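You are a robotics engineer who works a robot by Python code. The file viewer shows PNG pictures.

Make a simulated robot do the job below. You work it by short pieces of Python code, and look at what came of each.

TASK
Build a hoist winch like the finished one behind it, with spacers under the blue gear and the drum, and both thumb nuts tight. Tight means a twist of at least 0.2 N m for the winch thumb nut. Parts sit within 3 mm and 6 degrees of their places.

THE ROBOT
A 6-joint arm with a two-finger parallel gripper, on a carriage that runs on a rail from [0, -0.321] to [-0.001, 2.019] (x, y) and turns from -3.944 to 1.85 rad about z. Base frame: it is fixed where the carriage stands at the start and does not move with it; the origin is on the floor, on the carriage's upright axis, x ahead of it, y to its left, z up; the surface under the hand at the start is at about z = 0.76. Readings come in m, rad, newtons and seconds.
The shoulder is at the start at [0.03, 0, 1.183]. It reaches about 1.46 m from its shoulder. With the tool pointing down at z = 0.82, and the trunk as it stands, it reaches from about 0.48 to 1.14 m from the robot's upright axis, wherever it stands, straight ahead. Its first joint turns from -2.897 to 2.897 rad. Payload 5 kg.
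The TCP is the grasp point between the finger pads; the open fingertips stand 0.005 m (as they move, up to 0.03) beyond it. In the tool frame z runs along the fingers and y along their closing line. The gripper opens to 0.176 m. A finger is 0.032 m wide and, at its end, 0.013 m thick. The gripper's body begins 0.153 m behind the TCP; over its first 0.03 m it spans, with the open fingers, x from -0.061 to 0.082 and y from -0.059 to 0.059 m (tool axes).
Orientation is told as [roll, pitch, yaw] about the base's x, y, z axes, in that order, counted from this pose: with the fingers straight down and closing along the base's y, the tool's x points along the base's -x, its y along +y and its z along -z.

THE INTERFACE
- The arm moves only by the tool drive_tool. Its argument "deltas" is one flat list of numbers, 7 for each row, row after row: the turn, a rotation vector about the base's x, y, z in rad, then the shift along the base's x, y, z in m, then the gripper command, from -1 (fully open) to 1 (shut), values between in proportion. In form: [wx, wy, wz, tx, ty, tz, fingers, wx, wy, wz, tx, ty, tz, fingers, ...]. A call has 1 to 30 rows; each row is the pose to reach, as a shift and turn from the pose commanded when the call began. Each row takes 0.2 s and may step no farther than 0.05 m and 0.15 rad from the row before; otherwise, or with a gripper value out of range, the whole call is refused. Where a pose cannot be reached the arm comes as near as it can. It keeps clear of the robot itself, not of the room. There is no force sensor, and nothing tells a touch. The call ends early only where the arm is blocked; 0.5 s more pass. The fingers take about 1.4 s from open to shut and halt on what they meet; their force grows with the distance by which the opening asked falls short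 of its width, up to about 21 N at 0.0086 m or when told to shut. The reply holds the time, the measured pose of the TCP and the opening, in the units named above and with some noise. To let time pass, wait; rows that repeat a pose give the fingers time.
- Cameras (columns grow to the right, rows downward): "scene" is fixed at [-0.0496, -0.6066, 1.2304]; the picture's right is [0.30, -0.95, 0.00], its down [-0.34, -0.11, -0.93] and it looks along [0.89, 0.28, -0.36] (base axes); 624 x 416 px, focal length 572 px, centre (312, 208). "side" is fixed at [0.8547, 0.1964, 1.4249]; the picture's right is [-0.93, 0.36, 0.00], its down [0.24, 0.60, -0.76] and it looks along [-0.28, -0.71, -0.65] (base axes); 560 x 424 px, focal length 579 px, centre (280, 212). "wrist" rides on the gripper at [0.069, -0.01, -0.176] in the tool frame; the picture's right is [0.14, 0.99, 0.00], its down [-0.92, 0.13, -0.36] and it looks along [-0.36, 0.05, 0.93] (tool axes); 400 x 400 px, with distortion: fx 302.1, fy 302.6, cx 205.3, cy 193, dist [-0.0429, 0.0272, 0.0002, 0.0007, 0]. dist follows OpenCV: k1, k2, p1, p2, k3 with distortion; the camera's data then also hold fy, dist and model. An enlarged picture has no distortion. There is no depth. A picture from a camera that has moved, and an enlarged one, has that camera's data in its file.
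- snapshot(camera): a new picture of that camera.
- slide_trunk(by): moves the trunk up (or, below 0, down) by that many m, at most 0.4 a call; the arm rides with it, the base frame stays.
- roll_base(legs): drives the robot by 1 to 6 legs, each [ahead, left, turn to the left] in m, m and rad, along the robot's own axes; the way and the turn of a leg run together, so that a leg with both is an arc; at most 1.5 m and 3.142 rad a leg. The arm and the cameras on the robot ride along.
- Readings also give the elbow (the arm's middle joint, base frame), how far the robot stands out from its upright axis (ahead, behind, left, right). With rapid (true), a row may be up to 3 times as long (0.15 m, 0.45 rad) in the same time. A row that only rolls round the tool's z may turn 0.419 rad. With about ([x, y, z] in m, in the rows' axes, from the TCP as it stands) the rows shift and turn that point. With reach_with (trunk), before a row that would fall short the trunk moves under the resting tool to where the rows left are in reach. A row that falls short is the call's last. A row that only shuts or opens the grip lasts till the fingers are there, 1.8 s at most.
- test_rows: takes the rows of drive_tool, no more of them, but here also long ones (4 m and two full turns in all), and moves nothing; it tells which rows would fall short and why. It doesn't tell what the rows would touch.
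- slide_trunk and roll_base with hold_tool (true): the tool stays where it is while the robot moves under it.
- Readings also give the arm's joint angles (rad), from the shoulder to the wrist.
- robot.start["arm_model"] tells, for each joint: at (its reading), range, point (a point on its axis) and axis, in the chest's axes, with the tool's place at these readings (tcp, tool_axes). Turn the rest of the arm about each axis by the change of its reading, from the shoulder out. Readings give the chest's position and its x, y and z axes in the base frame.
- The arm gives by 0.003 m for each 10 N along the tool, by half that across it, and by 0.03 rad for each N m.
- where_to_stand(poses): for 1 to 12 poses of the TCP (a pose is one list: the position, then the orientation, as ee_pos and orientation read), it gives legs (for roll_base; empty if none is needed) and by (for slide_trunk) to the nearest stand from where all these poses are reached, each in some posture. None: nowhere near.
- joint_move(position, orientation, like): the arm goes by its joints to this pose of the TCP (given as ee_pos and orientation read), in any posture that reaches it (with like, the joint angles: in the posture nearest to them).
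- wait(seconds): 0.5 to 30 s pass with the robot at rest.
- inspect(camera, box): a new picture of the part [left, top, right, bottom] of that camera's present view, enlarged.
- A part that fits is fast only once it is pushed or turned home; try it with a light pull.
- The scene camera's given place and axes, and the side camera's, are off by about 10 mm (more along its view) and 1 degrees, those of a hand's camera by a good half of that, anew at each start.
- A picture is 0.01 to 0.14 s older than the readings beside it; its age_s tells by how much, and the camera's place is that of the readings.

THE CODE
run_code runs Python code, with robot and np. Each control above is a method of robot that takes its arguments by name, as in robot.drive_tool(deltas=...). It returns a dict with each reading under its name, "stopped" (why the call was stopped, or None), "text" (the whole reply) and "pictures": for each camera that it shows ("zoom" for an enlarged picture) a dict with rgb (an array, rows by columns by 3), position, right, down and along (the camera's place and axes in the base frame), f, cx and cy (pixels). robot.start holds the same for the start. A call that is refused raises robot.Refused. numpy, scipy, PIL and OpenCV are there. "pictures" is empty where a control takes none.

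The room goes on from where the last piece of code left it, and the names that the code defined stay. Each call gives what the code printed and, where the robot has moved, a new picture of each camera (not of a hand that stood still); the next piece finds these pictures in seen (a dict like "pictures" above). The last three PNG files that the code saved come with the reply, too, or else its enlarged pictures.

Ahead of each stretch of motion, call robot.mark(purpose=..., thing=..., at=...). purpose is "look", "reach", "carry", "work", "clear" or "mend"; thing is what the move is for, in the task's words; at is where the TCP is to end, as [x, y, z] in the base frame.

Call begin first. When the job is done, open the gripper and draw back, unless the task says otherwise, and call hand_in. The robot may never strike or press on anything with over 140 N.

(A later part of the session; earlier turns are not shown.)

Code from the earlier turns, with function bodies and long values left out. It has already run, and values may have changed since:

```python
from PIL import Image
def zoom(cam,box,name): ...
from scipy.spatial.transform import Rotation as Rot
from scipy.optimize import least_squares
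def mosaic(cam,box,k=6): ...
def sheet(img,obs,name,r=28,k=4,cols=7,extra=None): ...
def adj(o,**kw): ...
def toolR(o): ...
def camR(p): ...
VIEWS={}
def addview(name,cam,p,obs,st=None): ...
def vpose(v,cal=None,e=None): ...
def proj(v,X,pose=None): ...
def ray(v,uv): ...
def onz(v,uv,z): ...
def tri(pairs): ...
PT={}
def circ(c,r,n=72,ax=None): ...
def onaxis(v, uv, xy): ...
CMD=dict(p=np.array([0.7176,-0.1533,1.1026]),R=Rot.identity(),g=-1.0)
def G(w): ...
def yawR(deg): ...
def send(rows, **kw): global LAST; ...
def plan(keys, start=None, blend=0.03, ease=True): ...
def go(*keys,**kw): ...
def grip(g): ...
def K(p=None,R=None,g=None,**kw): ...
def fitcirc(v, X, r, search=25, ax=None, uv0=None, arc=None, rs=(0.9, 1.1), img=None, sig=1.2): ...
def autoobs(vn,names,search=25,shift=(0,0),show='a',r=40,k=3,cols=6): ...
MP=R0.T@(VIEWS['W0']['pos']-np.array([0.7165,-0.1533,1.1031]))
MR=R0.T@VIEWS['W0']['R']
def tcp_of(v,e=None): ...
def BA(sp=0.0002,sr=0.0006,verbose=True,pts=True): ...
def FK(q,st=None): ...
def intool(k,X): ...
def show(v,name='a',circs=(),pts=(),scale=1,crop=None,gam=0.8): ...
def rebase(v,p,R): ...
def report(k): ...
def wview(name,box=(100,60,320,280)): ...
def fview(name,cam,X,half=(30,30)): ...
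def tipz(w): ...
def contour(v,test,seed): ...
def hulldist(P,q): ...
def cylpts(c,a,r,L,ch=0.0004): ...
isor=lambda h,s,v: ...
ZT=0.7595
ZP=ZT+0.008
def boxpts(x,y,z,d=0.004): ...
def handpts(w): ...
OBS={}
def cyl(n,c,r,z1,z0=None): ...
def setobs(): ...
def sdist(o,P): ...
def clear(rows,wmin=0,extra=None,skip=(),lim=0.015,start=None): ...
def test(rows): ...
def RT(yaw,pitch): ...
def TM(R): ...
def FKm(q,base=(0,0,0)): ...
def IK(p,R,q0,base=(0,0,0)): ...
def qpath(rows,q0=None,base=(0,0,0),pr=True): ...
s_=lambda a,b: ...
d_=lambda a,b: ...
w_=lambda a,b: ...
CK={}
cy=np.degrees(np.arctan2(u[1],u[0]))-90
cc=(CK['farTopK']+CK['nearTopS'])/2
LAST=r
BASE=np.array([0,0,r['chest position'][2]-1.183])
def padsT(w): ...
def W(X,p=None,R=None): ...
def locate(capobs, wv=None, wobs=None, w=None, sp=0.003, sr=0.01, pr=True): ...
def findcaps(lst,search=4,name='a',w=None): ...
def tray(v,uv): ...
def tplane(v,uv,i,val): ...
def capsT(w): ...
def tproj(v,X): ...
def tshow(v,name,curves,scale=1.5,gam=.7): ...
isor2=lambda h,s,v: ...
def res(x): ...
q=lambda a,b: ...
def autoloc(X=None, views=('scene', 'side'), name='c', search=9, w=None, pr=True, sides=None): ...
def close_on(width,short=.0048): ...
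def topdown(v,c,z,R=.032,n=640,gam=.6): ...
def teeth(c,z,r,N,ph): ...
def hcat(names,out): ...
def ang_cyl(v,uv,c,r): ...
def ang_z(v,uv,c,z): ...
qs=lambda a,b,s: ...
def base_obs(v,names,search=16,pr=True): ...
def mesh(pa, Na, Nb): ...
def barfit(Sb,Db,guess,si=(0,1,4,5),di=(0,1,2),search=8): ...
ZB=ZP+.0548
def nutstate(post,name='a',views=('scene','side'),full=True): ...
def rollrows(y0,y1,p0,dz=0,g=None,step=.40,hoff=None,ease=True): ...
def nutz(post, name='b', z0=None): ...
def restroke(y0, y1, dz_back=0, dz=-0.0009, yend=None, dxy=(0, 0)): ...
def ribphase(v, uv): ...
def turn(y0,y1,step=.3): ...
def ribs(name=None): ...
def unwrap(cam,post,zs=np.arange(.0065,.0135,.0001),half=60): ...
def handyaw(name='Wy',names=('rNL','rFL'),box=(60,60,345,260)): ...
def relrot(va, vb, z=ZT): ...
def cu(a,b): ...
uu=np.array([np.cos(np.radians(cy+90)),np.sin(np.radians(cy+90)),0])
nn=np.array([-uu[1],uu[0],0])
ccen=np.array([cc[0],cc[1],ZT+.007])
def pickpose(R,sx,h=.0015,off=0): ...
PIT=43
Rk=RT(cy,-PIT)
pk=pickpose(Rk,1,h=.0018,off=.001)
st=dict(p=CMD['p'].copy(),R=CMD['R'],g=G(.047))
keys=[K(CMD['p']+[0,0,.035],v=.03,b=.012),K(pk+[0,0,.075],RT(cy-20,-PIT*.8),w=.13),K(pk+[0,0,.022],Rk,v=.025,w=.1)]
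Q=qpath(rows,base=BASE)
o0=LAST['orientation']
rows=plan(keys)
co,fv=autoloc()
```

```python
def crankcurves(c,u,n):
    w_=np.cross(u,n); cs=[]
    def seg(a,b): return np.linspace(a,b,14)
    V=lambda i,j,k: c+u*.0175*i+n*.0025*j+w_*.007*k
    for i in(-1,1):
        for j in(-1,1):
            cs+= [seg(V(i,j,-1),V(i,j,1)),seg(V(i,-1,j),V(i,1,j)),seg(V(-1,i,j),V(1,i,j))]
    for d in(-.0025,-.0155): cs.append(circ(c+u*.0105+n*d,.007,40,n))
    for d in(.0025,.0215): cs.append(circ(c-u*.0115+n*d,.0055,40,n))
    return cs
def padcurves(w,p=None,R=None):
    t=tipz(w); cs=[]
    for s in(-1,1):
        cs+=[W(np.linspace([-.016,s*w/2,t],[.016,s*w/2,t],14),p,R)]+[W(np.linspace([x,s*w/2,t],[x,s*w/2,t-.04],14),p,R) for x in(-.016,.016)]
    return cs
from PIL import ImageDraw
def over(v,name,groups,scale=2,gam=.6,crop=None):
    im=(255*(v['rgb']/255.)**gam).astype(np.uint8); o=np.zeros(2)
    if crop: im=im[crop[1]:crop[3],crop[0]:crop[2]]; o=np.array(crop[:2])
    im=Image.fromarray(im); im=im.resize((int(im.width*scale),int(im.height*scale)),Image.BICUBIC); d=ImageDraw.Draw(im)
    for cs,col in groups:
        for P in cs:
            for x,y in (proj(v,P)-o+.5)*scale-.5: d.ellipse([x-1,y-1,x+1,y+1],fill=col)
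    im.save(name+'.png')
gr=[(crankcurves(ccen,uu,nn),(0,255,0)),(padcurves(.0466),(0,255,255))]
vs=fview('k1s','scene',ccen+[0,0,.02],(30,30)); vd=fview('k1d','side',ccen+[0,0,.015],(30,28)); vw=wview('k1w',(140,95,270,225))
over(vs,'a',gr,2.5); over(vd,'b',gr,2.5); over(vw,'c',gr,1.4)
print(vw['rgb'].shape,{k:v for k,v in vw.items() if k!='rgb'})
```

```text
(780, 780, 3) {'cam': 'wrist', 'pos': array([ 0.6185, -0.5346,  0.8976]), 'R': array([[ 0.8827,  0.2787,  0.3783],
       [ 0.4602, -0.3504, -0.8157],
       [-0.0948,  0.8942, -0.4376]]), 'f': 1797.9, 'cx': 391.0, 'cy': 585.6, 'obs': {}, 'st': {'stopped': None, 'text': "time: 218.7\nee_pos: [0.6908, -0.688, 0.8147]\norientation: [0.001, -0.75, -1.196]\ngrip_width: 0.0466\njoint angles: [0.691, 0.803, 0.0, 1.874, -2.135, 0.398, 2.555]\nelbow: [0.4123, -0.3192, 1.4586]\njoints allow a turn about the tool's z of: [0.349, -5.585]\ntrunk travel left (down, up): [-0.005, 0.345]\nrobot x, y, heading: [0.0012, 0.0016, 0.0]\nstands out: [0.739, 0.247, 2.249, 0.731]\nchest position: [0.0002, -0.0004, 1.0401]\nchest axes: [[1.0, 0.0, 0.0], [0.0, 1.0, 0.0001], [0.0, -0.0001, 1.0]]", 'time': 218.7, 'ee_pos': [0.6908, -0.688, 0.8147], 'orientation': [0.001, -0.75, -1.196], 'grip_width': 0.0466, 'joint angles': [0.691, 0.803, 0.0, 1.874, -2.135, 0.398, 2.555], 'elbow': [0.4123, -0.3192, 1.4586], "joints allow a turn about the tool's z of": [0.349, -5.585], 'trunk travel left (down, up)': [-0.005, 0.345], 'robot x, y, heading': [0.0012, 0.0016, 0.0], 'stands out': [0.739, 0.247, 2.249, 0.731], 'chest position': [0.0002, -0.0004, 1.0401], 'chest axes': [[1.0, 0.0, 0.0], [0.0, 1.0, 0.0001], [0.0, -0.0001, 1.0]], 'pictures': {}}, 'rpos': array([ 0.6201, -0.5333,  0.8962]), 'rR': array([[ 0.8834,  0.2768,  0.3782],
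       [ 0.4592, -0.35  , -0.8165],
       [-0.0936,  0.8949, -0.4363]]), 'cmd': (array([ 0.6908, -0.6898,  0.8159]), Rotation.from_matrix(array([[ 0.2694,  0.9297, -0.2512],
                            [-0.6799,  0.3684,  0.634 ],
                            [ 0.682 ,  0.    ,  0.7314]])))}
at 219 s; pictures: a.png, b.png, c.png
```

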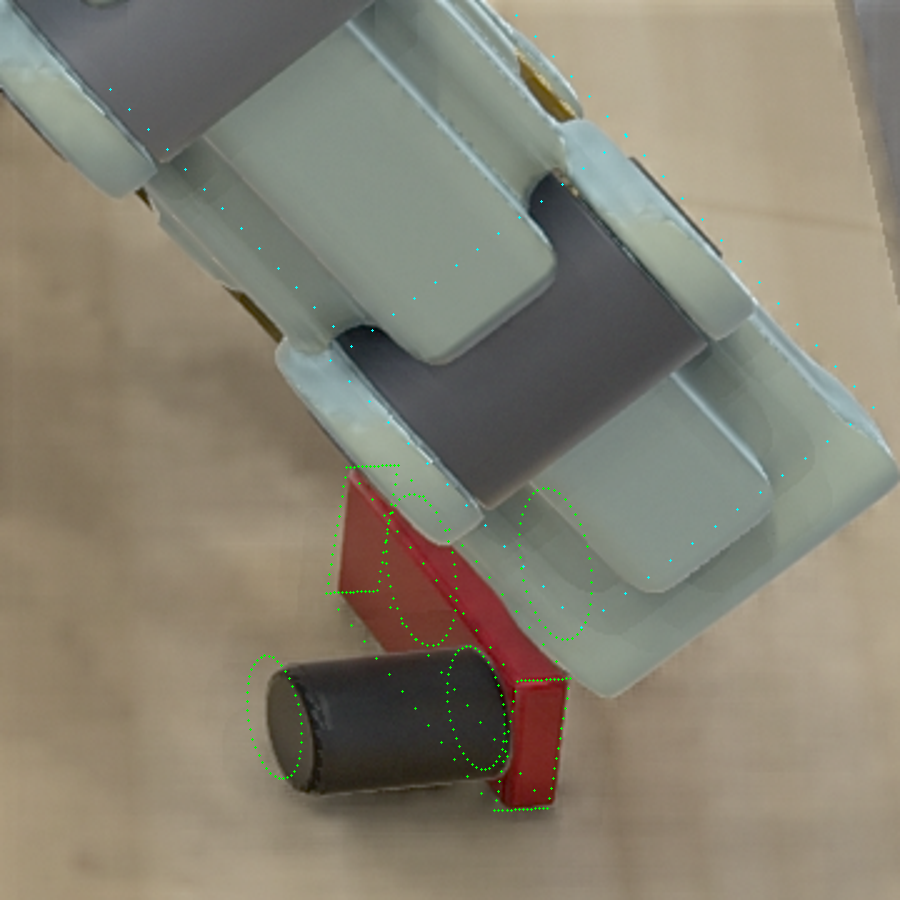

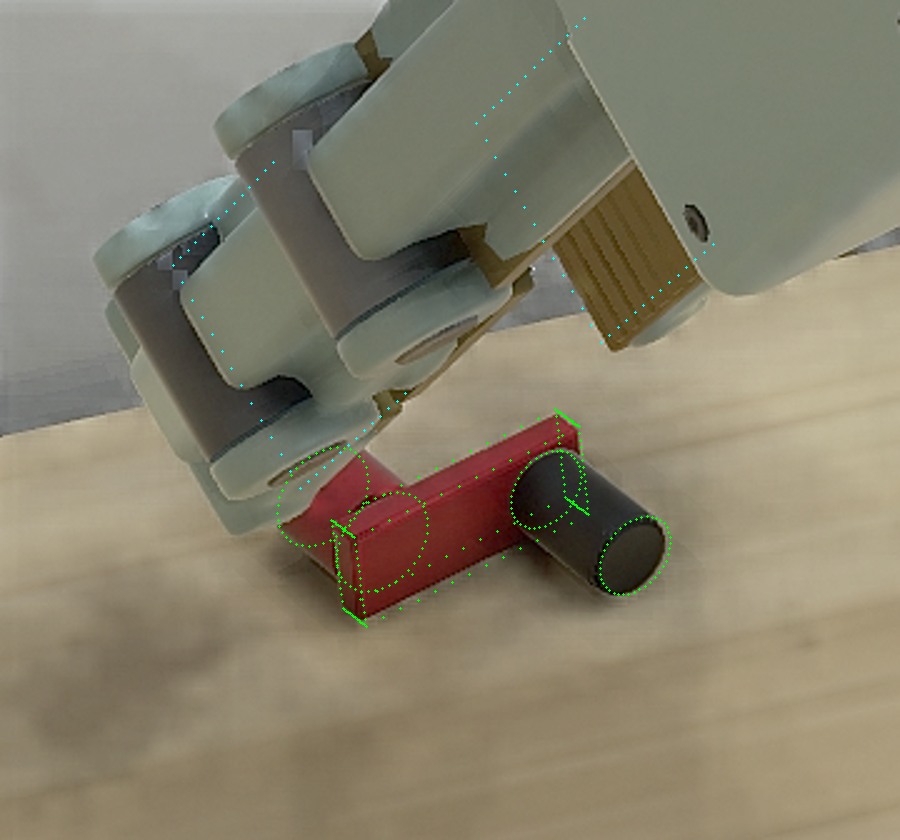

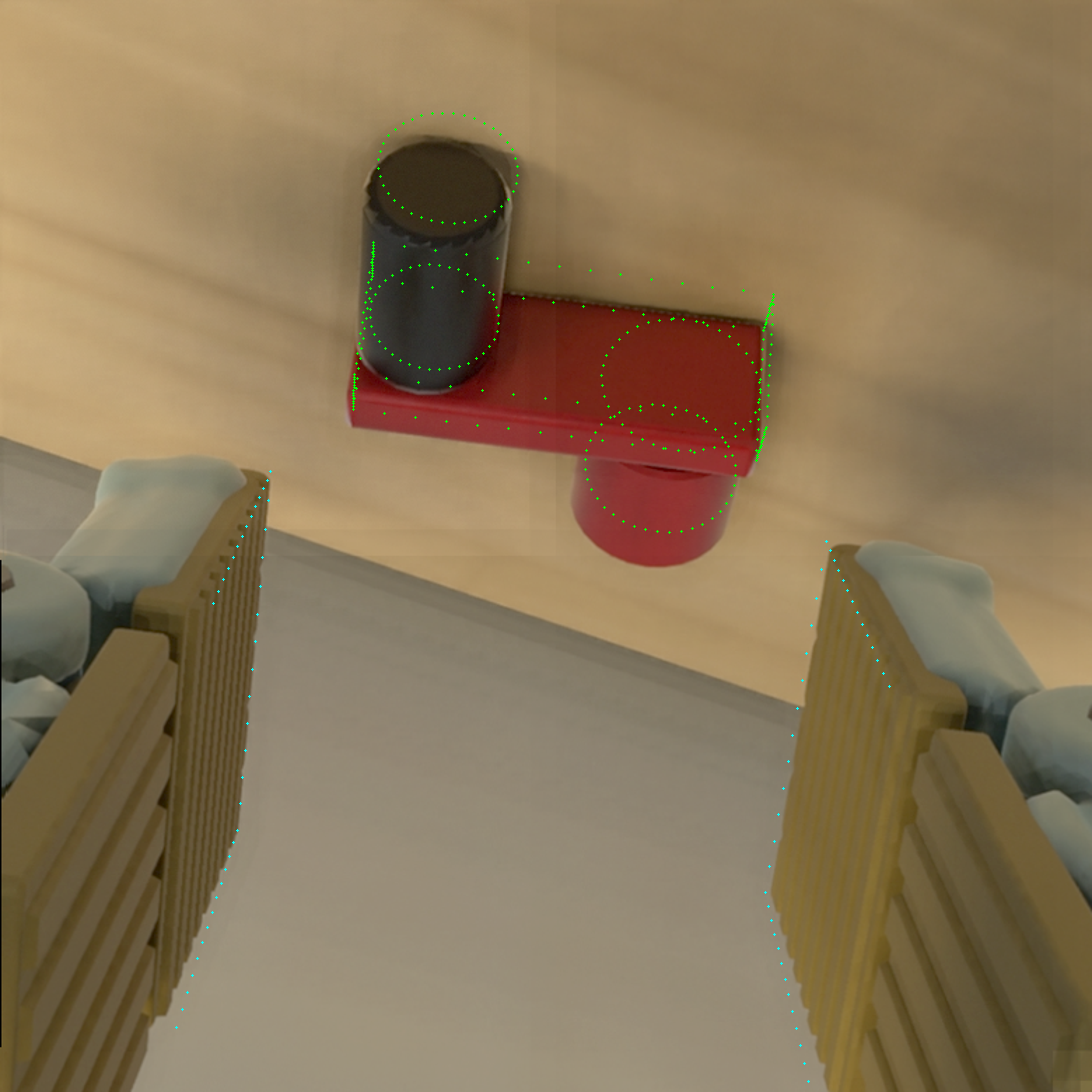

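```python
def us(a,b,s): return (np.array([a,b])+.5)/s-.5
wob={'nearTopK':us(348,398,1.4),'nearTopS':us(351,427,1.4),'farTopK':us(757,447,1.4),'farTopS':us(752,475,1.4),'farBotK':us(763,323,1.4),'knob':us(438,188,1.4)}
w_=.0466;t_=tipz(w_)
fob=[(vd,np.array([.016,-w_/2,t_]),us(609,353,2.5),1.5),(vs,np.array([.016,-w_/2-.008,t_]),us(611,702,2.5),3),(vs,np.array([-.016,-w_/2-.008,t_]),us(905,470,2.5),3)]
def fitp(wob,fob,vw,P3):
    def pose(x): return CMD['p']+x[:3],Rot.from_rotvec(x[3:6])*CMD['R']
    def cam(x):
        p,R=pose(x); Rt=TM(R); return vpose(dict(cam='wrist',pos=p+Rt@MP,R=Rt@MR))
    def res(x):
        p,R=pose(x); r=[x[:3]/.003,x[3:6]/.004]
        for v,X,uv,sd in fob: r.append((proj(v,W(X,p,R))-uv)/sd)
        for n,uv in wob.items(): r.append((proj(vw,np.array(P3[n]),cam(x))-uv)/3)
        return np.concatenate(r)
    s=least_squares(res,np.zeros(6),x_scale=.001); print((s.x*1000).round(2),'sd',(np.sqrt(np.diag(np.linalg.inv(s.jac.T@s.jac)))*1000).round(2),s.fun[6:].round(1)); return pose(s.x)
pt,Rt_=fitp(wob,fob,vw,CK); fitp(wob,[],vw,CK); fitp({},fob,vw,CK)
print('corner',W([.016,0,tipz(.035)],pt,Rt_)-np.array([cc[0],cc[1],ZT]))
```

```text
[-0.16  0.86 -1.48  0.95 -2.43 -1.25] sd [0.27 0.37 0.32 3.89 3.62 3.72] [-1.   0.8 -0.2 -1.2 -0.   0.3  1.1 -1.9 -0.1 -0.   0.2 -0.3 -0.6  0.9  0.6  0.5 -0.   0.8]
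[ 0.18  0.34 -1.93  0.77 -1.88 -1.16] sd [0.53 1.11 0.9  3.95 3.74 3.79] [ 0.7 -1.9 -0.4 -0.   0.1 -0.2 -0.6  1.   0.5  0.5 -0.3  0.6]
[-0.73  0.82 -1.43 -0.27  0.01  0.12] sd [0.46 0.41 0.46 3.96 3.99 3.98] [ 0.1  0.2  0.1 -0.9  0.2  0.5]
corner [-0.0005  0.0018  0.0223]
at 219 s; pictures: none, as the robot has not moved
```

```python
pk2=CMD['p']+np.array([0,0,-.0202])-nn*.0008
robot.mark(purpose='reach',thing='crank',at=[float(x) for x in pk2])
rows=plan([K(pk2,g=G(.043),v=.008)]); r=send(rows)
r=grip(1.0)
vs=fview('k2s','scene',ccen+[0,0,.01],(26,26)); vd=fview('k2d','side',ccen+[0,0,.01],(26,24)); vw=wview('k2w',(150,115,260,225))
gr=[(crankcurves(ccen,uu,nn),(0,255,0))]
over(vs,'a',[],2.5); over(vd,'b',gr,2.5); over(vw,'c',[],1.4)
```

```text
t 220.0 pos [0.6907, -0.6894, 0.7961] ori [0.002, -0.75, -1.195] w 0.0437 err mm [-0.4   1.15  0.4 ] mrad [ 1.  -1.2 -0.1] q [0.693, 0.829, 0.0, 1.873, -2.182, 0.41, 2.606]
t 221.0 pos [0.6908, -0.6894, 0.796] ori [0.002, -0.752, -1.197] w 0.0355 err mm [-0.3   1.15  0.3 ] mrad [-0.9 -1.9 -2.1] q [0.693, 0.829, 0.0, 1.873, -2.185, 0.41, 2.609]
at 221 s; pictures: scene, wrist, side, a.png, b.png, c.png
```

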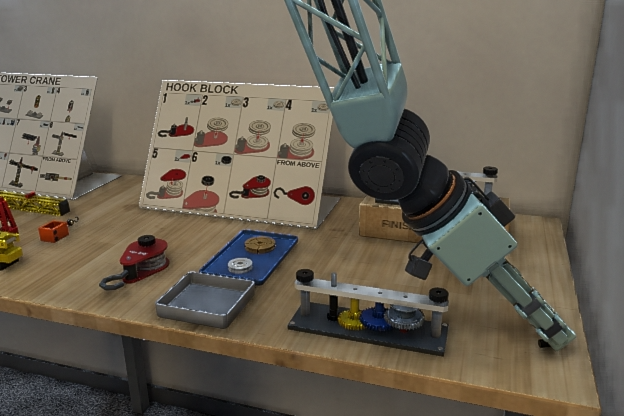

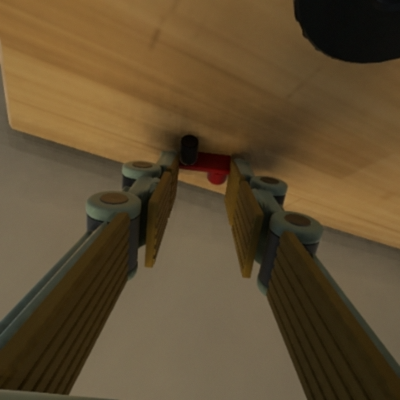

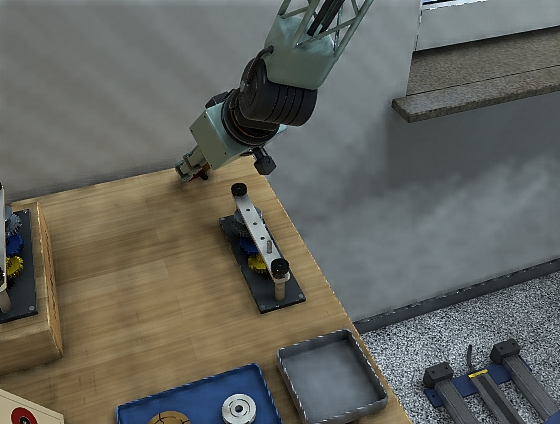

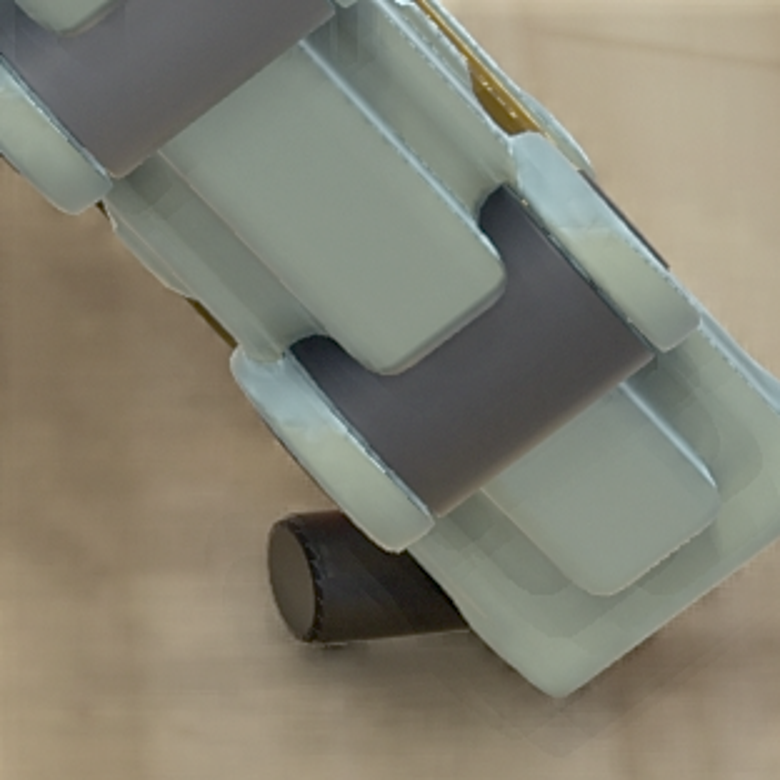

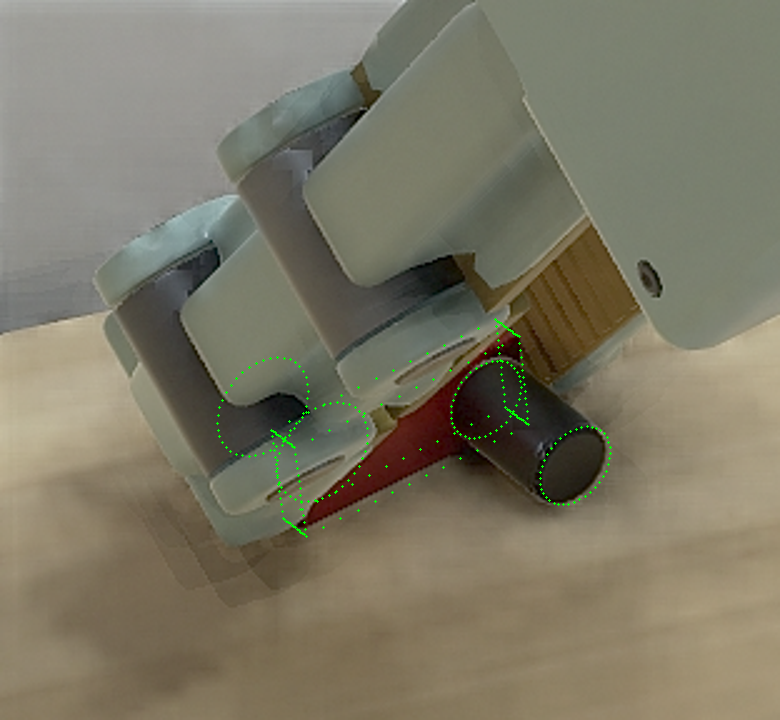

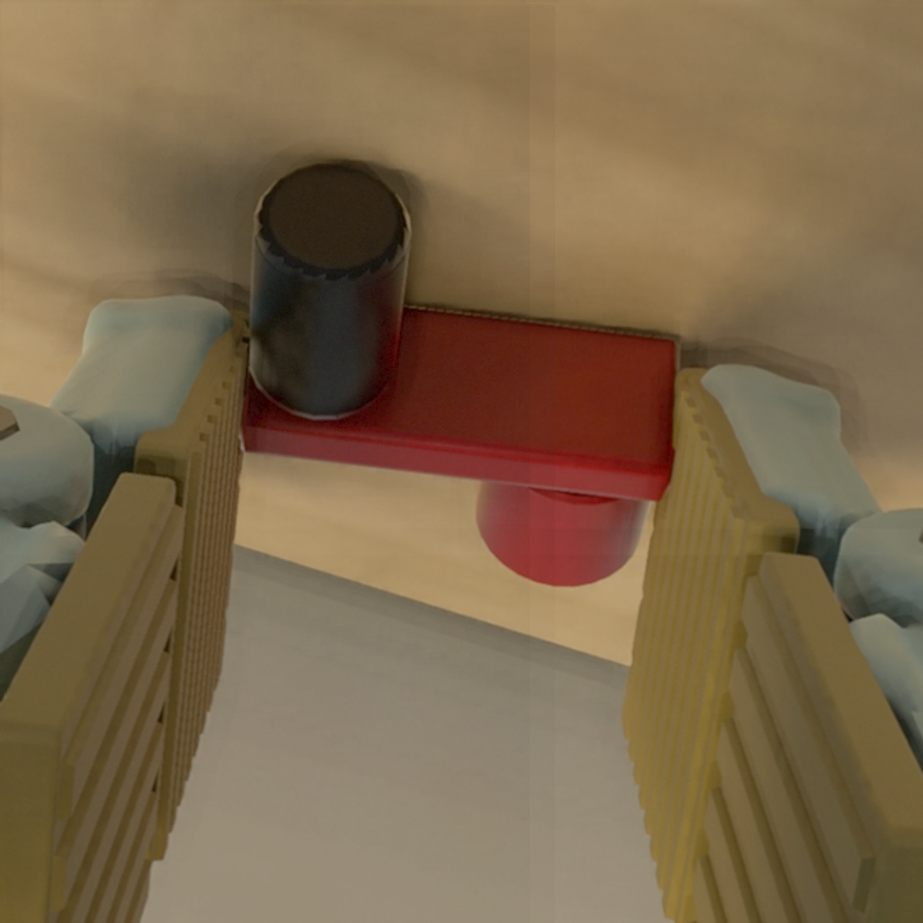

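```python
def crankpts(c,Rc,d):
    # Rc columns: u (to the socket end), w = n x u, n (knob side); d: half length, half width, half thickness, knob u, knob tip n
    L,Wd,T,ku,kn=d; P=dict(nearTopK=(-L,-Wd,T),nearTopS=(-L,-Wd,-T),farTopK=(L,-Wd,T),farTopS=(L,-Wd,-T),farBotK=(L,Wd,T),nearBotK=(-L,Wd,T),nearBotS=(-L,Wd,-T),knob=(ku,0,kn))
    return {k:c+Rc@np.array(v) for k,v in P.items()}
Rc0=np.stack([uu,np.cross(nn,uu),nn],1); print(Rc0.round(2))
wob2={'nearTopK':us(246,425,1.4),'nearTopS':us(245,450,1.4),'farTopK':us(671,472,1.4),'farTopS':us(661,500,1.4),'farBotK':us(678,341,1.4),'knob':us(333,215,1.4)}
vs0=VIEWS['ck_s'];vd0=VIEWS['ck_d']
fo=[(vs0,'farTopK',us(309,176,1.5)),(vs0,'farTopS',us(335,173,1.5)),(vs0,'farBotK',us(302,247,1.5)),(vs0,'nearTopK',us(409,304,1.5)),(vs0,'nearTopS',us(440,302,1.5)),(vs0,'nearBotK',us(402,377,1.5)),(vs0,'nearBotS',us(432,375,1.5)),(vs0,'knob',us(273,329,1.5)),
    (vd0,'farTopK',us(301,286,1.5)),(vd0,'farTopS',us(289,277,1.5)),(vd0,'farBotK',us(306,335,1.5)),(vd0,'nearTopK',us(437,221,1.5)),(vd0,'nearTopS',us(425,213,1.5)),(vd0,'knob',us(467,299,1.5))]
d0=np.array([.0175,.007,.0025,-.0115,.0205])
def unp(x): return ccen+x[:3],Rot.from_rotvec(x[3:6]).as_matrix()@Rc0,d0+x[6:11],CMD['p']+x[11:14],Rot.from_rotvec(x[14:17])*CMD['R']
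def res(x):
    c,Rc,d,p,R=unp(x); P=crankpts(c,Rc,d); Rt=TM(R); cam=vpose(dict(cam='wrist',pos=p+Rt@MP,R=Rt@MR))
    r=[x[6:11]/.001,x[11:14]/.002,x[14:17]/.003]
    for v,n,uv in fo: r.append((proj(v,P[n])-uv)/1.0)
    for n,uv in wob2.items(): r.append((proj(vw,P[n],cam)-uv)/2)
    return np.concatenate(r)
s=least_squares(res,np.zeros(17),x_scale=.001); c,Rc,dK,pt,Rt_=unp(s.x)
print(c.round(4),Rc.round(3),dK.round(4),(s.x[11:]*1000).round(2),s.fun[11:].round(1))
cT=(c-pt)@TM(Rt_); RcT=TM(Rt_).T@Rc; print('in tool',cT.round(4),RcT.round(3),'pitch needed',np.degrees(np.arctan2(RcT[0,2],-RcT[2,2])))
```

```text
[[ 0.93  0.   -0.37]
 [ 0.37  0.    0.93]
 [ 0.   -1.    0.  ]]
[ 0.6945 -0.6991  0.7664] [[ 0.93   0.024 -0.367]
 [ 0.368 -0.054  0.928]
 [ 0.003 -0.998 -0.059]] [ 0.0174  0.0067  0.0022 -0.0118  0.0205] [-0.74  1.26 -0.69  0.88 -1.01 -1.29] [ 0.1 -0.3  0.9 -0.1  0.2 -0.1  1.1 -0.3 -0.7 -0.8  0.6  0.  -0.7 -0.5 -0.3  0.9  0.8  1.   0.6  0.2  0.3  0.8 -0.6  0.6 -0.8 -0.7  0.9 -0.1 -0.6 -2.  -0.8
 -0.   0.2  0.2  0.5  0.6 -0.1 -0.1  0.8  1.2]
in tool [0.0117 0.0002 0.0282] [[-0.     0.637  0.771]
 [ 1.     0.001 -0.001]
 [-0.002  0.771 -0.637]] pitch needed 50.42238744564806
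at 221 s; pictures: none, as the robot has not moved
```

```python
Rp=RT(0,50.4); SU=.0105
sockT=cT+RcT@np.array([SU,0,-.0022-.013])   # mouth of the socket in the tool frame
shaft=np.array([PT['p0'][0],PT['p0'][1],ZP+.076])
def placep(dz,R=Rp): return shaft+[0,0,dz]-TM(R)@sockT
ext=np.vstack(crankcurves(cT,RcT[:,0],RcT[:,2]))
pA=placep(.008); pS=placep(-.013); print(pA,pS,TM(Rp)@RcT)
p0_=CMD['p'].copy()
Rm=Rot.from_rotvec((Rp*CMD['R'].inv()).as_rotvec()*.12)*CMD['R']
keys=[K(p0_+[0,0,.03],v=.022,b=.015),K(p0_+[0,.03,.11],Rm,v=.04,b=.04),K(pA+[0,0,.04],Rp,w=.125,b=.025),K(pA,v=.018)]
rows=plan(keys); clear(rows,wmin=.0355,extra=ext,lim=.03,skip=('table',)); Q=qpath(rows,base=BASE); print(Q.round(2)); test(rows)
clear([(pS,Rp,1.)],wmin=.0355,start=dict(p=pA,R=Rp,g=1.),lim=.02)
clear([(pS,Rp,G(.043))],start=dict(p=pS,R=Rp,g=G(.0355)),lim=.02)
```

```text
[ 0.6799 -0.4086  0.8756] [ 0.6799 -0.4086  0.8546] [[ 0.0014 -1.     -0.0004]
 [ 1.      0.0014 -0.0011]
 [ 0.0011 -0.0004  1.    ]]
21 rows; clearance mm {'p1': (25.0, 20), 'p3': (26.5, 0), 'postLt': (27.9, 20), 'shaft': (8.3, 20), 'bar': (22.5, 20), 'wall': (28.4, 0), 'nutL': (17.2, 20), 'nutR': (26.3, 0)}
end [ 0.42  1.05  0.    1.14 -0.33  1.77 -0.35] min [ 0.42  0.67  0.    1.13 -2.16  0.31 -0.36] max [ 0.69  1.05  0.    1.87 -0.29  1.8   2.58] step 0.55
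[[ 0.69  0.82  0.    1.87 -2.16  0.4   2.58]
 [ 0.69  0.78  0.    1.87 -2.07  0.38  2.48]
 [ 0.69  0.73  0.    1.83 -1.63  0.31  1.97]
 [ 0.68  0.68  0.    1.8  -1.14  0.33  1.42]
 [ 0.67  0.67  0.    1.75 -0.8   0.4   1.  ]
 [ 0.66  0.68  0.    1.7  -0.59  0.5   0.73]
 [ 0.65  0.69  0.    1.65 -0.47  0.62  0.55]
 [ 0.63  0.7   0.    1.6  -0.4   0.74  0.41]
 [ 0.62  0.72  0.    1.55 -0.35  0.86  0.3 ]
 [ 0.6   0.74  0.    1.49 -0.32  0.97  0.21]
 [ 0.58  0.77  0.    1.44 -0.3   1.09  0.13]
 [ 0.56  0.8   0.    1.39 -0.29  1.21  0.05]
 [ 0.54  0.83  0.    1.34 -0.29  1.32 -0.02]
 [ 0.52  0.87  0.    1.29 -0.29  1.42 -0.08]
 [ 0.5   0.9   0.    1.24 -0.29  1.53 -0.15]
 [ 0.48  0.94  0.    1.2  -0.3   1.62 -0.22]
 [ 0.45  0.97  0.    1.17 -0.31  1.71 -0.28]
 [ 0.43  1.01  0.    1.13 -0.33  1.8  -0.35]
 [ 0.42  1.03  0.    1.14 -0.33  1.8  -0.36]
 [ 0.42  1.04  0.    1.14 -0.33  1.78 -0.35]
 [ 0.42  1.05  0.    1.14 -0.33  1.77 -0.35]]
every row is in reach
1 rows; clearance mm {'p1': (10.5, 0), 'shaft': (3.0, 0), 'sleeve': (15.1, 0), 'yellow': (14.1, 0), 'bar': (4.3, 0), 'nutL': (10.9, 0)}
1 rows; clearance mm {'p1': (10.3, 0), 'postLt': (17.9, 0), 'shaft': (4.2, 0), 'sleeve': (15.4, 0), 'yellow': (13.8, 0), 'bar': (4.1, 0), 'nutL': (7.2, 0)}
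at 221 s; pictures: scene, wrist, side
```

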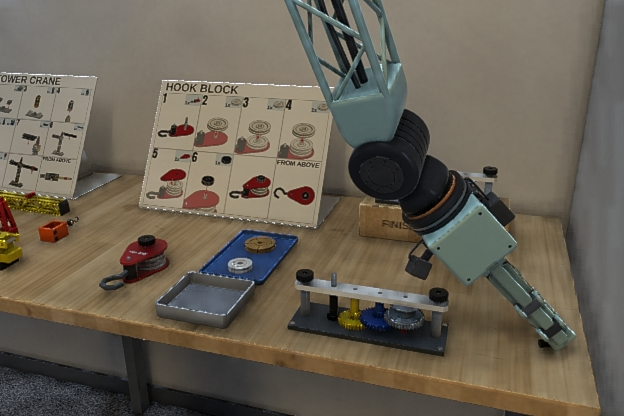

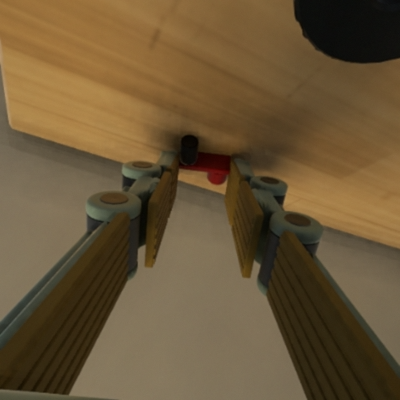

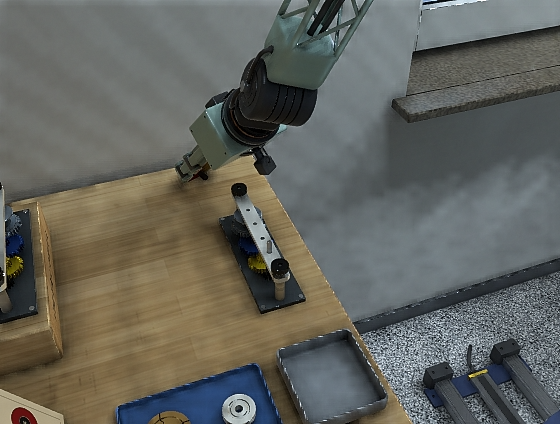

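```python
keys=[K(p0_+[0,0,.03],v=.02,b=.015),K(p0_+[0,.03,.11],Rm,v=.022,b=.04),K(pA+[0,0,.04],Rp,w=.125,b=.025),K(pA,v=.018)]
rows=plan(keys); clear(rows,wmin=.0355,extra=ext,lim=.02,skip=('table',)); Q=qpath(rows,base=BASE)
robot.mark(purpose='carry',thing='crank',at=[float(x) for x in pS])
r=send(rows)
vs=fview('k3s','scene',shaft+[0,-.01,.012],(26,26)); vd=fview('k3d','side',shaft+[0,-.01,.012],(30,28)); vw=wview('k3w',(150,115,260,225))
def held(p=None,R=None):
    Rt=TM(CMD['R'] if R is None else R); return crankcurves(W(cT,p,R),Rt@RcT[:,0],Rt@RcT[:,2])
gr=[(held(),(0,255,0)),([circ(shaft-[0,0,.0015],.004,30),circ([*shaft[:2],ZB],.004,30)],(0,255,255))]
over(vs,'a',gr,3); over(vd,'b',gr,2.5); over(vw,'c',gr,1.4)
```

```text
23 rows; clearance mm {'shaft': (8.3, 22), 'nutL': (17.2, 22)}
end [ 0.42  1.05  0.    1.14 -0.33  1.77 -0.35] min [ 0.42  0.67  0.    1.13 -2.16  0.31 -0.36] max [ 0.69  1.05  0.    1.87 -0.29  1.8   2.58] step 0.4
t 226.2 pos [0.6812, -0.4074, 0.8749] ori [0.008, 0.882, 0.004] w 0.0355 err mm [ 1.32  1.15 -0.72] mrad [ 5.1  2.4 -2.2] q [0.424, 1.054, 0.0, 1.133, -0.325, 1.782, -0.351]
at 226 s; pictures: scene, wrist, side, a.png, b.png, c.png
```

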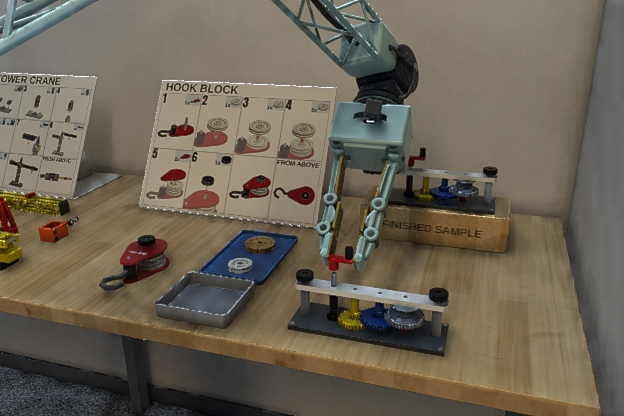

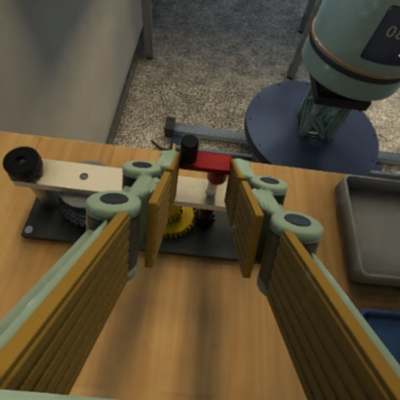

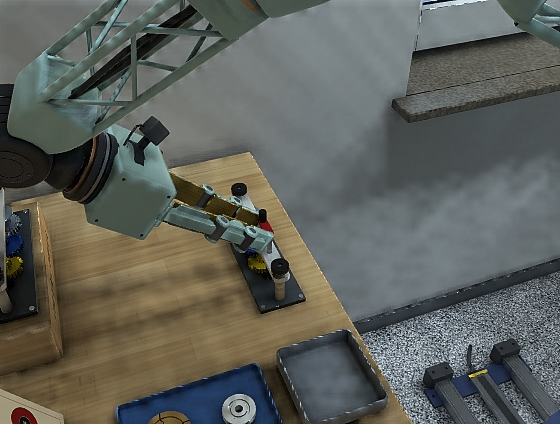

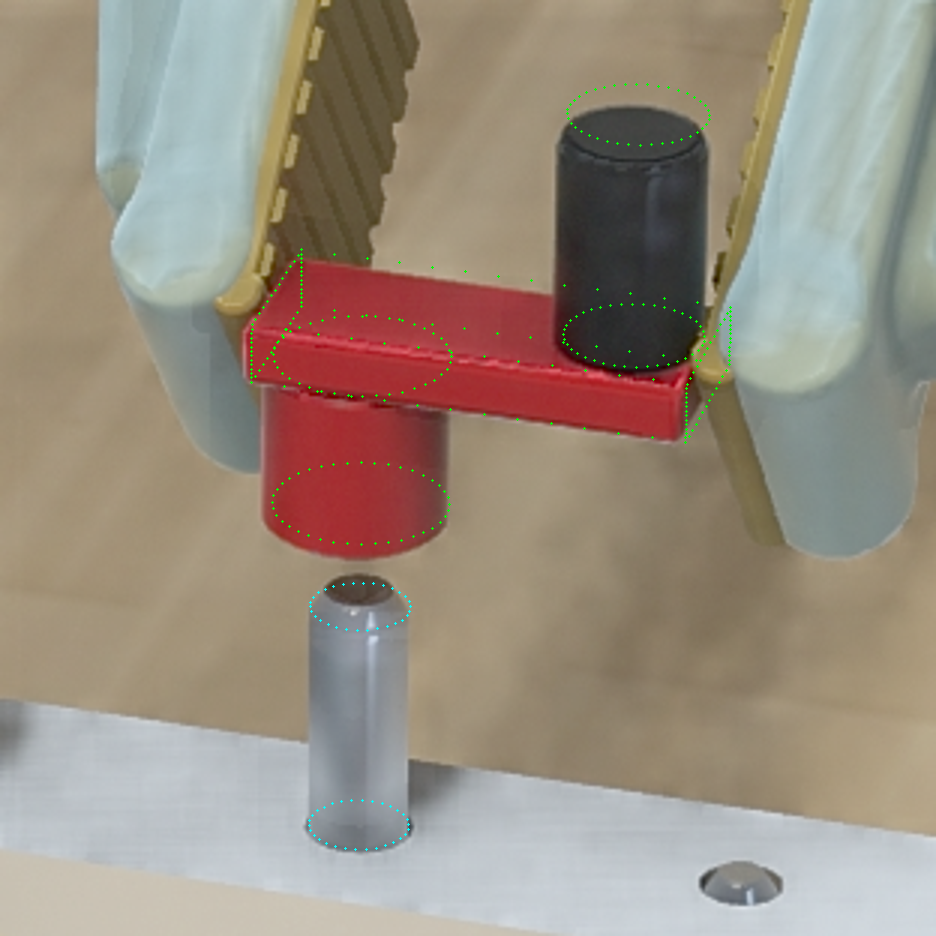

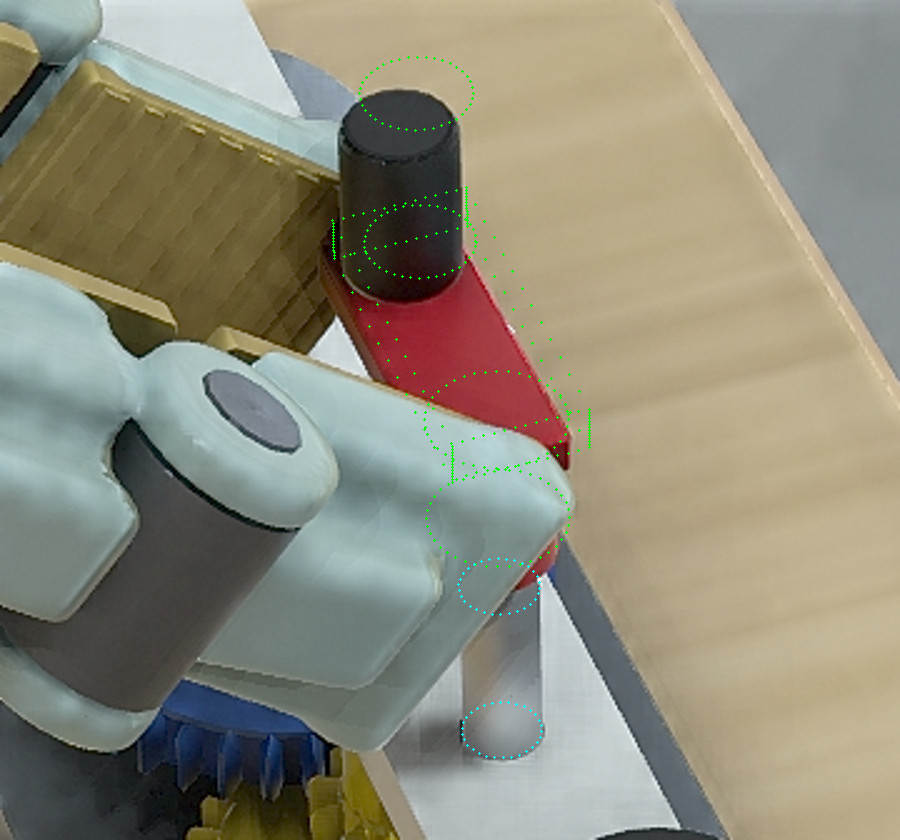

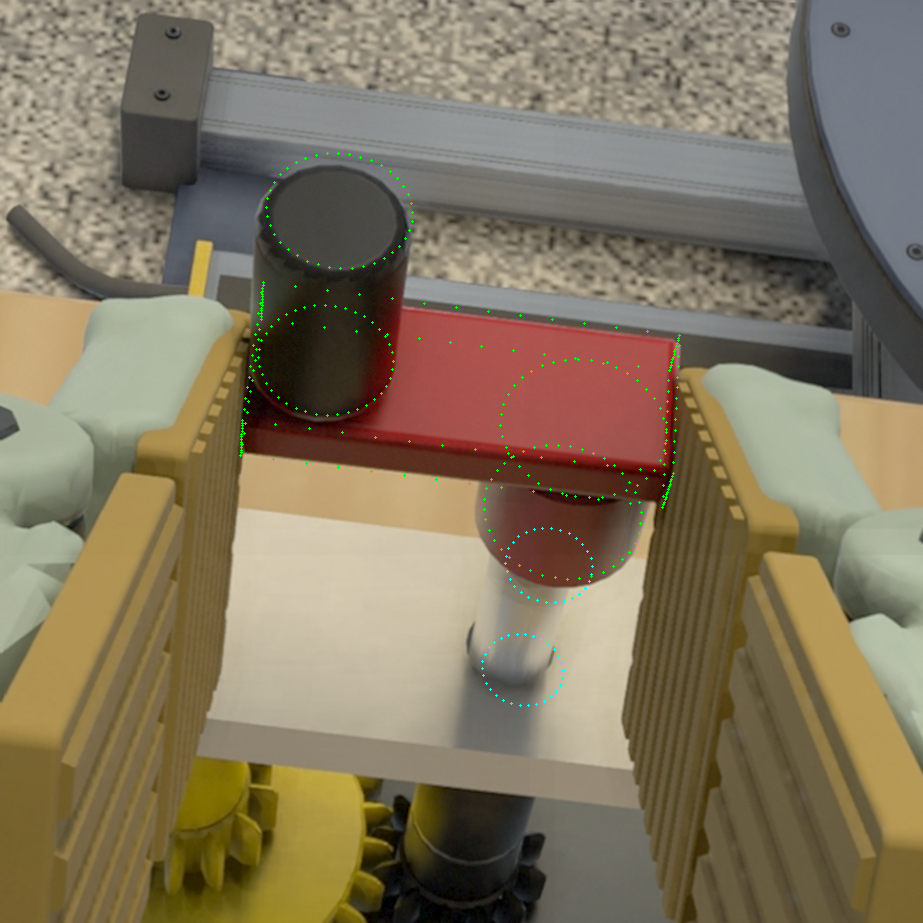

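```python
co,fv=autoloc(name='c'); pt,Rt_=locate(co,sr=.004)
def crankpts2(c,Rc,d):
    P=crankpts(c,Rc,d[:5]); L,Wd,T=d[:3]
    P['farBotS']=c+Rc@np.array([L,Wd,-T]); P['mouth']=c+Rc@np.array([d[5],0,d[6]]); return P
d1=np.array([*dK,.0102,-.0153])
fo=[(vs,'farBotK',us(244,333,3)),(vs,'farBotS',us(246,380,3)),(vs,'nearBotK',us(681,388,3)),(vs,'nearBotS',us(678,441,3)),(vs,'farTopK',us(300,261,3)),(vs,'knob',us(633,131,3)),(vs,'mouth',us(355,516,3)),
    (vd,'knob',us(400,122,2.5)),(vd,'farBotK',us(570,437,2.5)),(vd,'farBotS',us(569,466,2.5)),(vd,'nearTopK',us(322,256,2.5))]
wob3=dict(wob2); wob3['mouth']=us(559,514,1.4)
c1=W(cT); Rc1=TM(CMD['R'])@RcT
def unp(x): return c1+x[:3],Rot.from_rotvec(x[3:6]).as_matrix()@Rc1,d1+x[6:13],pt+x[13:16],Rot.from_rotvec(x[16:19])*Rt_
def res(x):
    c,Rc,d,p,R=unp(x); P=crankpts2(c,Rc,d); Rt=TM(R); cam=vpose(dict(cam='wrist',pos=p+Rt@MP,R=Rt@MR))
    r=[x[6:13]/.0005,x[13:16]/.0005,x[16:19]/.003]
    for v,n,uv in fo: r.append((proj(v,P[n])-uv)/.8)
    for n,uv in wob3.items(): r.append((proj(vw,P[n],cam)-uv)/2)
    r.append((proj(vw,np.array([*shaft[:2],ZB]),cam)-us(511,648,1.4))/2)
    return np.concatenate(r)
s=least_squares(res,np.zeros(19),x_scale=.001); c,Rc,d2,pt2,Rt2=unp(s.x); P=crankpts2(c,Rc,d2)
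print('dims',d2.round(4),'hand',(s.x[13:]*1000).round(2),s.fun[13:].round(1))
print('axes',Rc.round(4),'tilt deg',np.degrees(Rc[:2,2]).round(2),'mouth-shaft mm',((P['mouth']-shaft)*1000).round(2))
for v,uv in ((vs,us(359,589,3)),): print('shaft top from scene',onaxis(v,uv,shaft[:2]),shaft[2])
def crankcurves2(c,Rc,d):
    L,Wd,T,ku,kn,su,sn=d; cs=[]; V=lambda i,j,k: c+Rc@np.array([L*i,Wd*k,T*j])
    for i in(-1,1):
        for j in(-1,1): cs+=[np.linspace(V(i,j,-1),V(i,j,1),14),np.linspace(V(i,-1,j),V(i,1,j),6),np.linspace(V(-1,i,j),V(1,i,j),24)]
    return cs+[circ(c+Rc@np.array([su,0,z]),.0072,40,Rc[:,2]) for z in(-T,sn)]+[circ(c+Rc@np.array([ku,0,z]),.0057,40,Rc[:,2]) for z in(T,kn-.0008)]
gr=[(crankcurves2(c,Rc,d2),(0,255,0))]; over(vs,'a',gr,3); over(vd,'b',gr,2.5)
```

```text
true-cmd mm [ 2.37  1.01 -1.7 ] mrad [ 7.5 -6.9  2. ] dw -0.84 sd [0.17 0.12 0.1  2.22 3.5  2.4  0.16] res [ -0.5  -1.8   1.4   0.4   0.3  -2.2   2.3   0.1 -30.6  15.    3.   -1.3   2.    0.5   1.2   1.4]
dims [ 0.0173  0.0066  0.002  -0.0118  0.0208  0.0102 -0.0161] hand [-0.56  0.23  0.03 -0.77  3.4   0.39] [ 1.9 -0.   0.8 -0.2 -1.4  2.2 -0.7 -0.3 -2.4  0.3  0.8 -0.5  0.  -0.7 -0.6  0.1  0.1 -0.5  0.8  0.8 -0.5 -2.5 -0.1 -0.8 -0.2  0.4 -0.   0.3  0.5  0.  -0.7
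  0.3  0.7  1.1 -0.1  0.1  0.  -2.2]
axes [[-0.0073 -1.     -0.0008]
 [ 0.9999 -0.0073 -0.0097]
 [ 0.0097 -0.0009  1.    ]] tilt deg [-0.05 -0.55] mouth-shaft mm [1.98 1.04 5.58]
shaft top from scene (np.float64(0.8435625567030746), np.float64(0.00011762315876451138)) 0.8434999999999999
at 226 s; pictures: c.png, a.png, b.png
```

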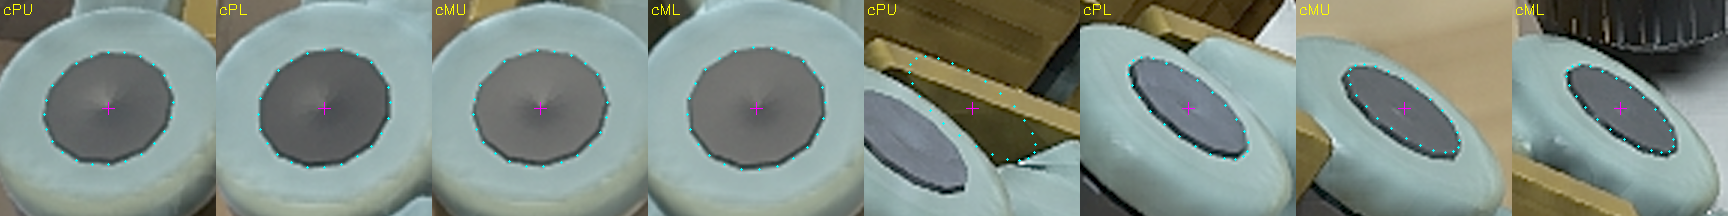

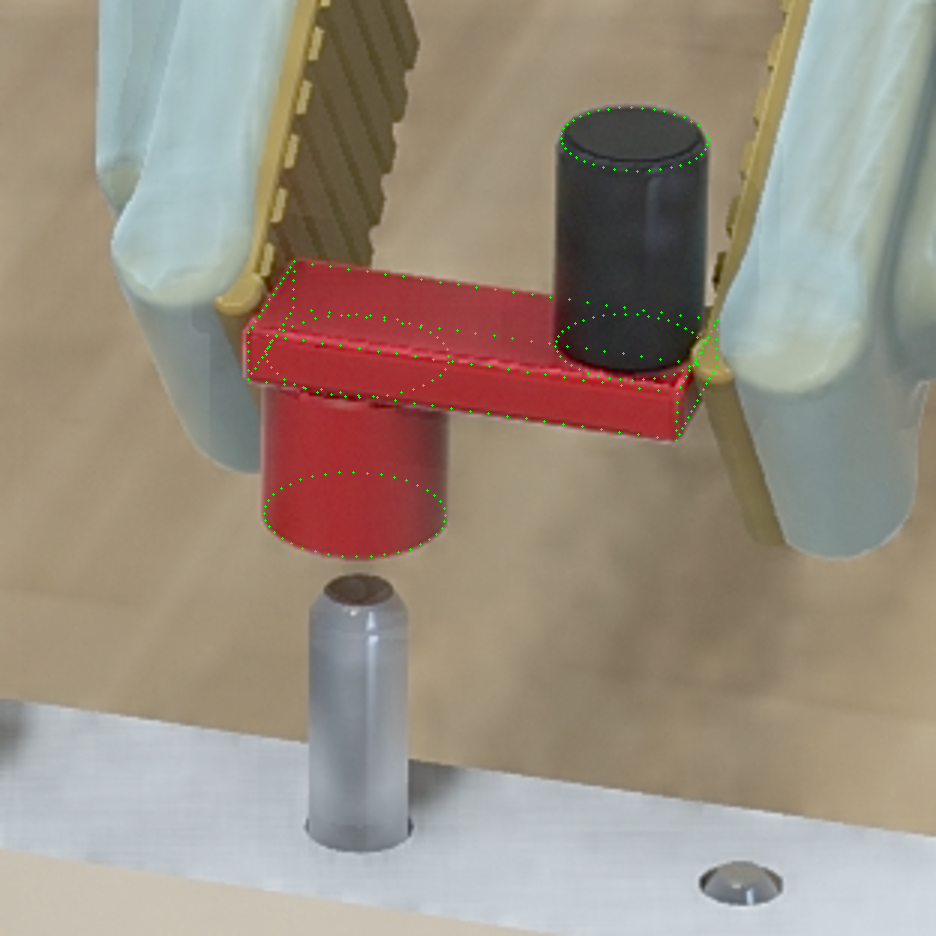

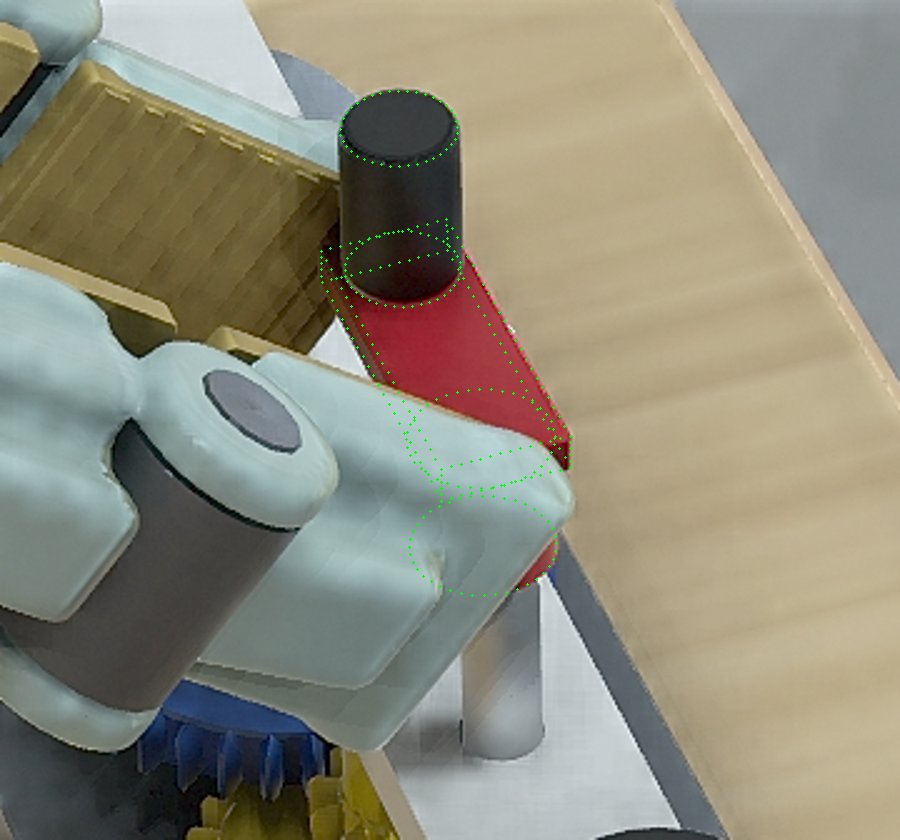

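```python
dR=Rot.from_rotvec([-.007,0,0]); m=P['mouth']; 
pB=m+dR.apply(CMD['p']-m)+(shaft+[0,0,.0003]-m); RB=dR*CMD['R']
print((pB-CMD['p'])*1000)
cprev=dR.apply(c-m)+shaft+[0,0,.0003]; Rcprev=dR.as_matrix()@Rc
r=send([(CMD['p']+(pB-CMD['p'])*np.array([.8,.8,.45]),RB,1.),(pB,RB,1.)])
def crankfit(c0,Rc0_,name=('a','b'),srch=1):
    # edge fit of the crank in the two fixed cameras
    vs=fview('k4s','scene',shaft+[0,-.01,.006],(26,26)); vd=fview('k4d','side',shaft+[0,-.01,.008],(30,28))
    return vs,vd
vs,vd=crankfit(cprev,Rcprev)
gr=[(crankcurves2(cprev,Rcprev,d2),(0,255,0))]; over(vs,'a',gr,3); over(vd,'b',gr,2.5)
```

```text
[-1.9778 -0.852  -5.2017]
t 226.8 pos [0.6775, -0.4083, 0.8685] ori [-0.003, 0.879, -0.007] w 0.0355 err mm [-0.4   1.11 -1.92] mrad [ 5.1 -0.7 -4.7] q [0.424, 1.054, 0.0, 1.147, -0.328, 1.765, -0.342]
at 227 s; pictures: scene, wrist, side, a.png, b.png
```

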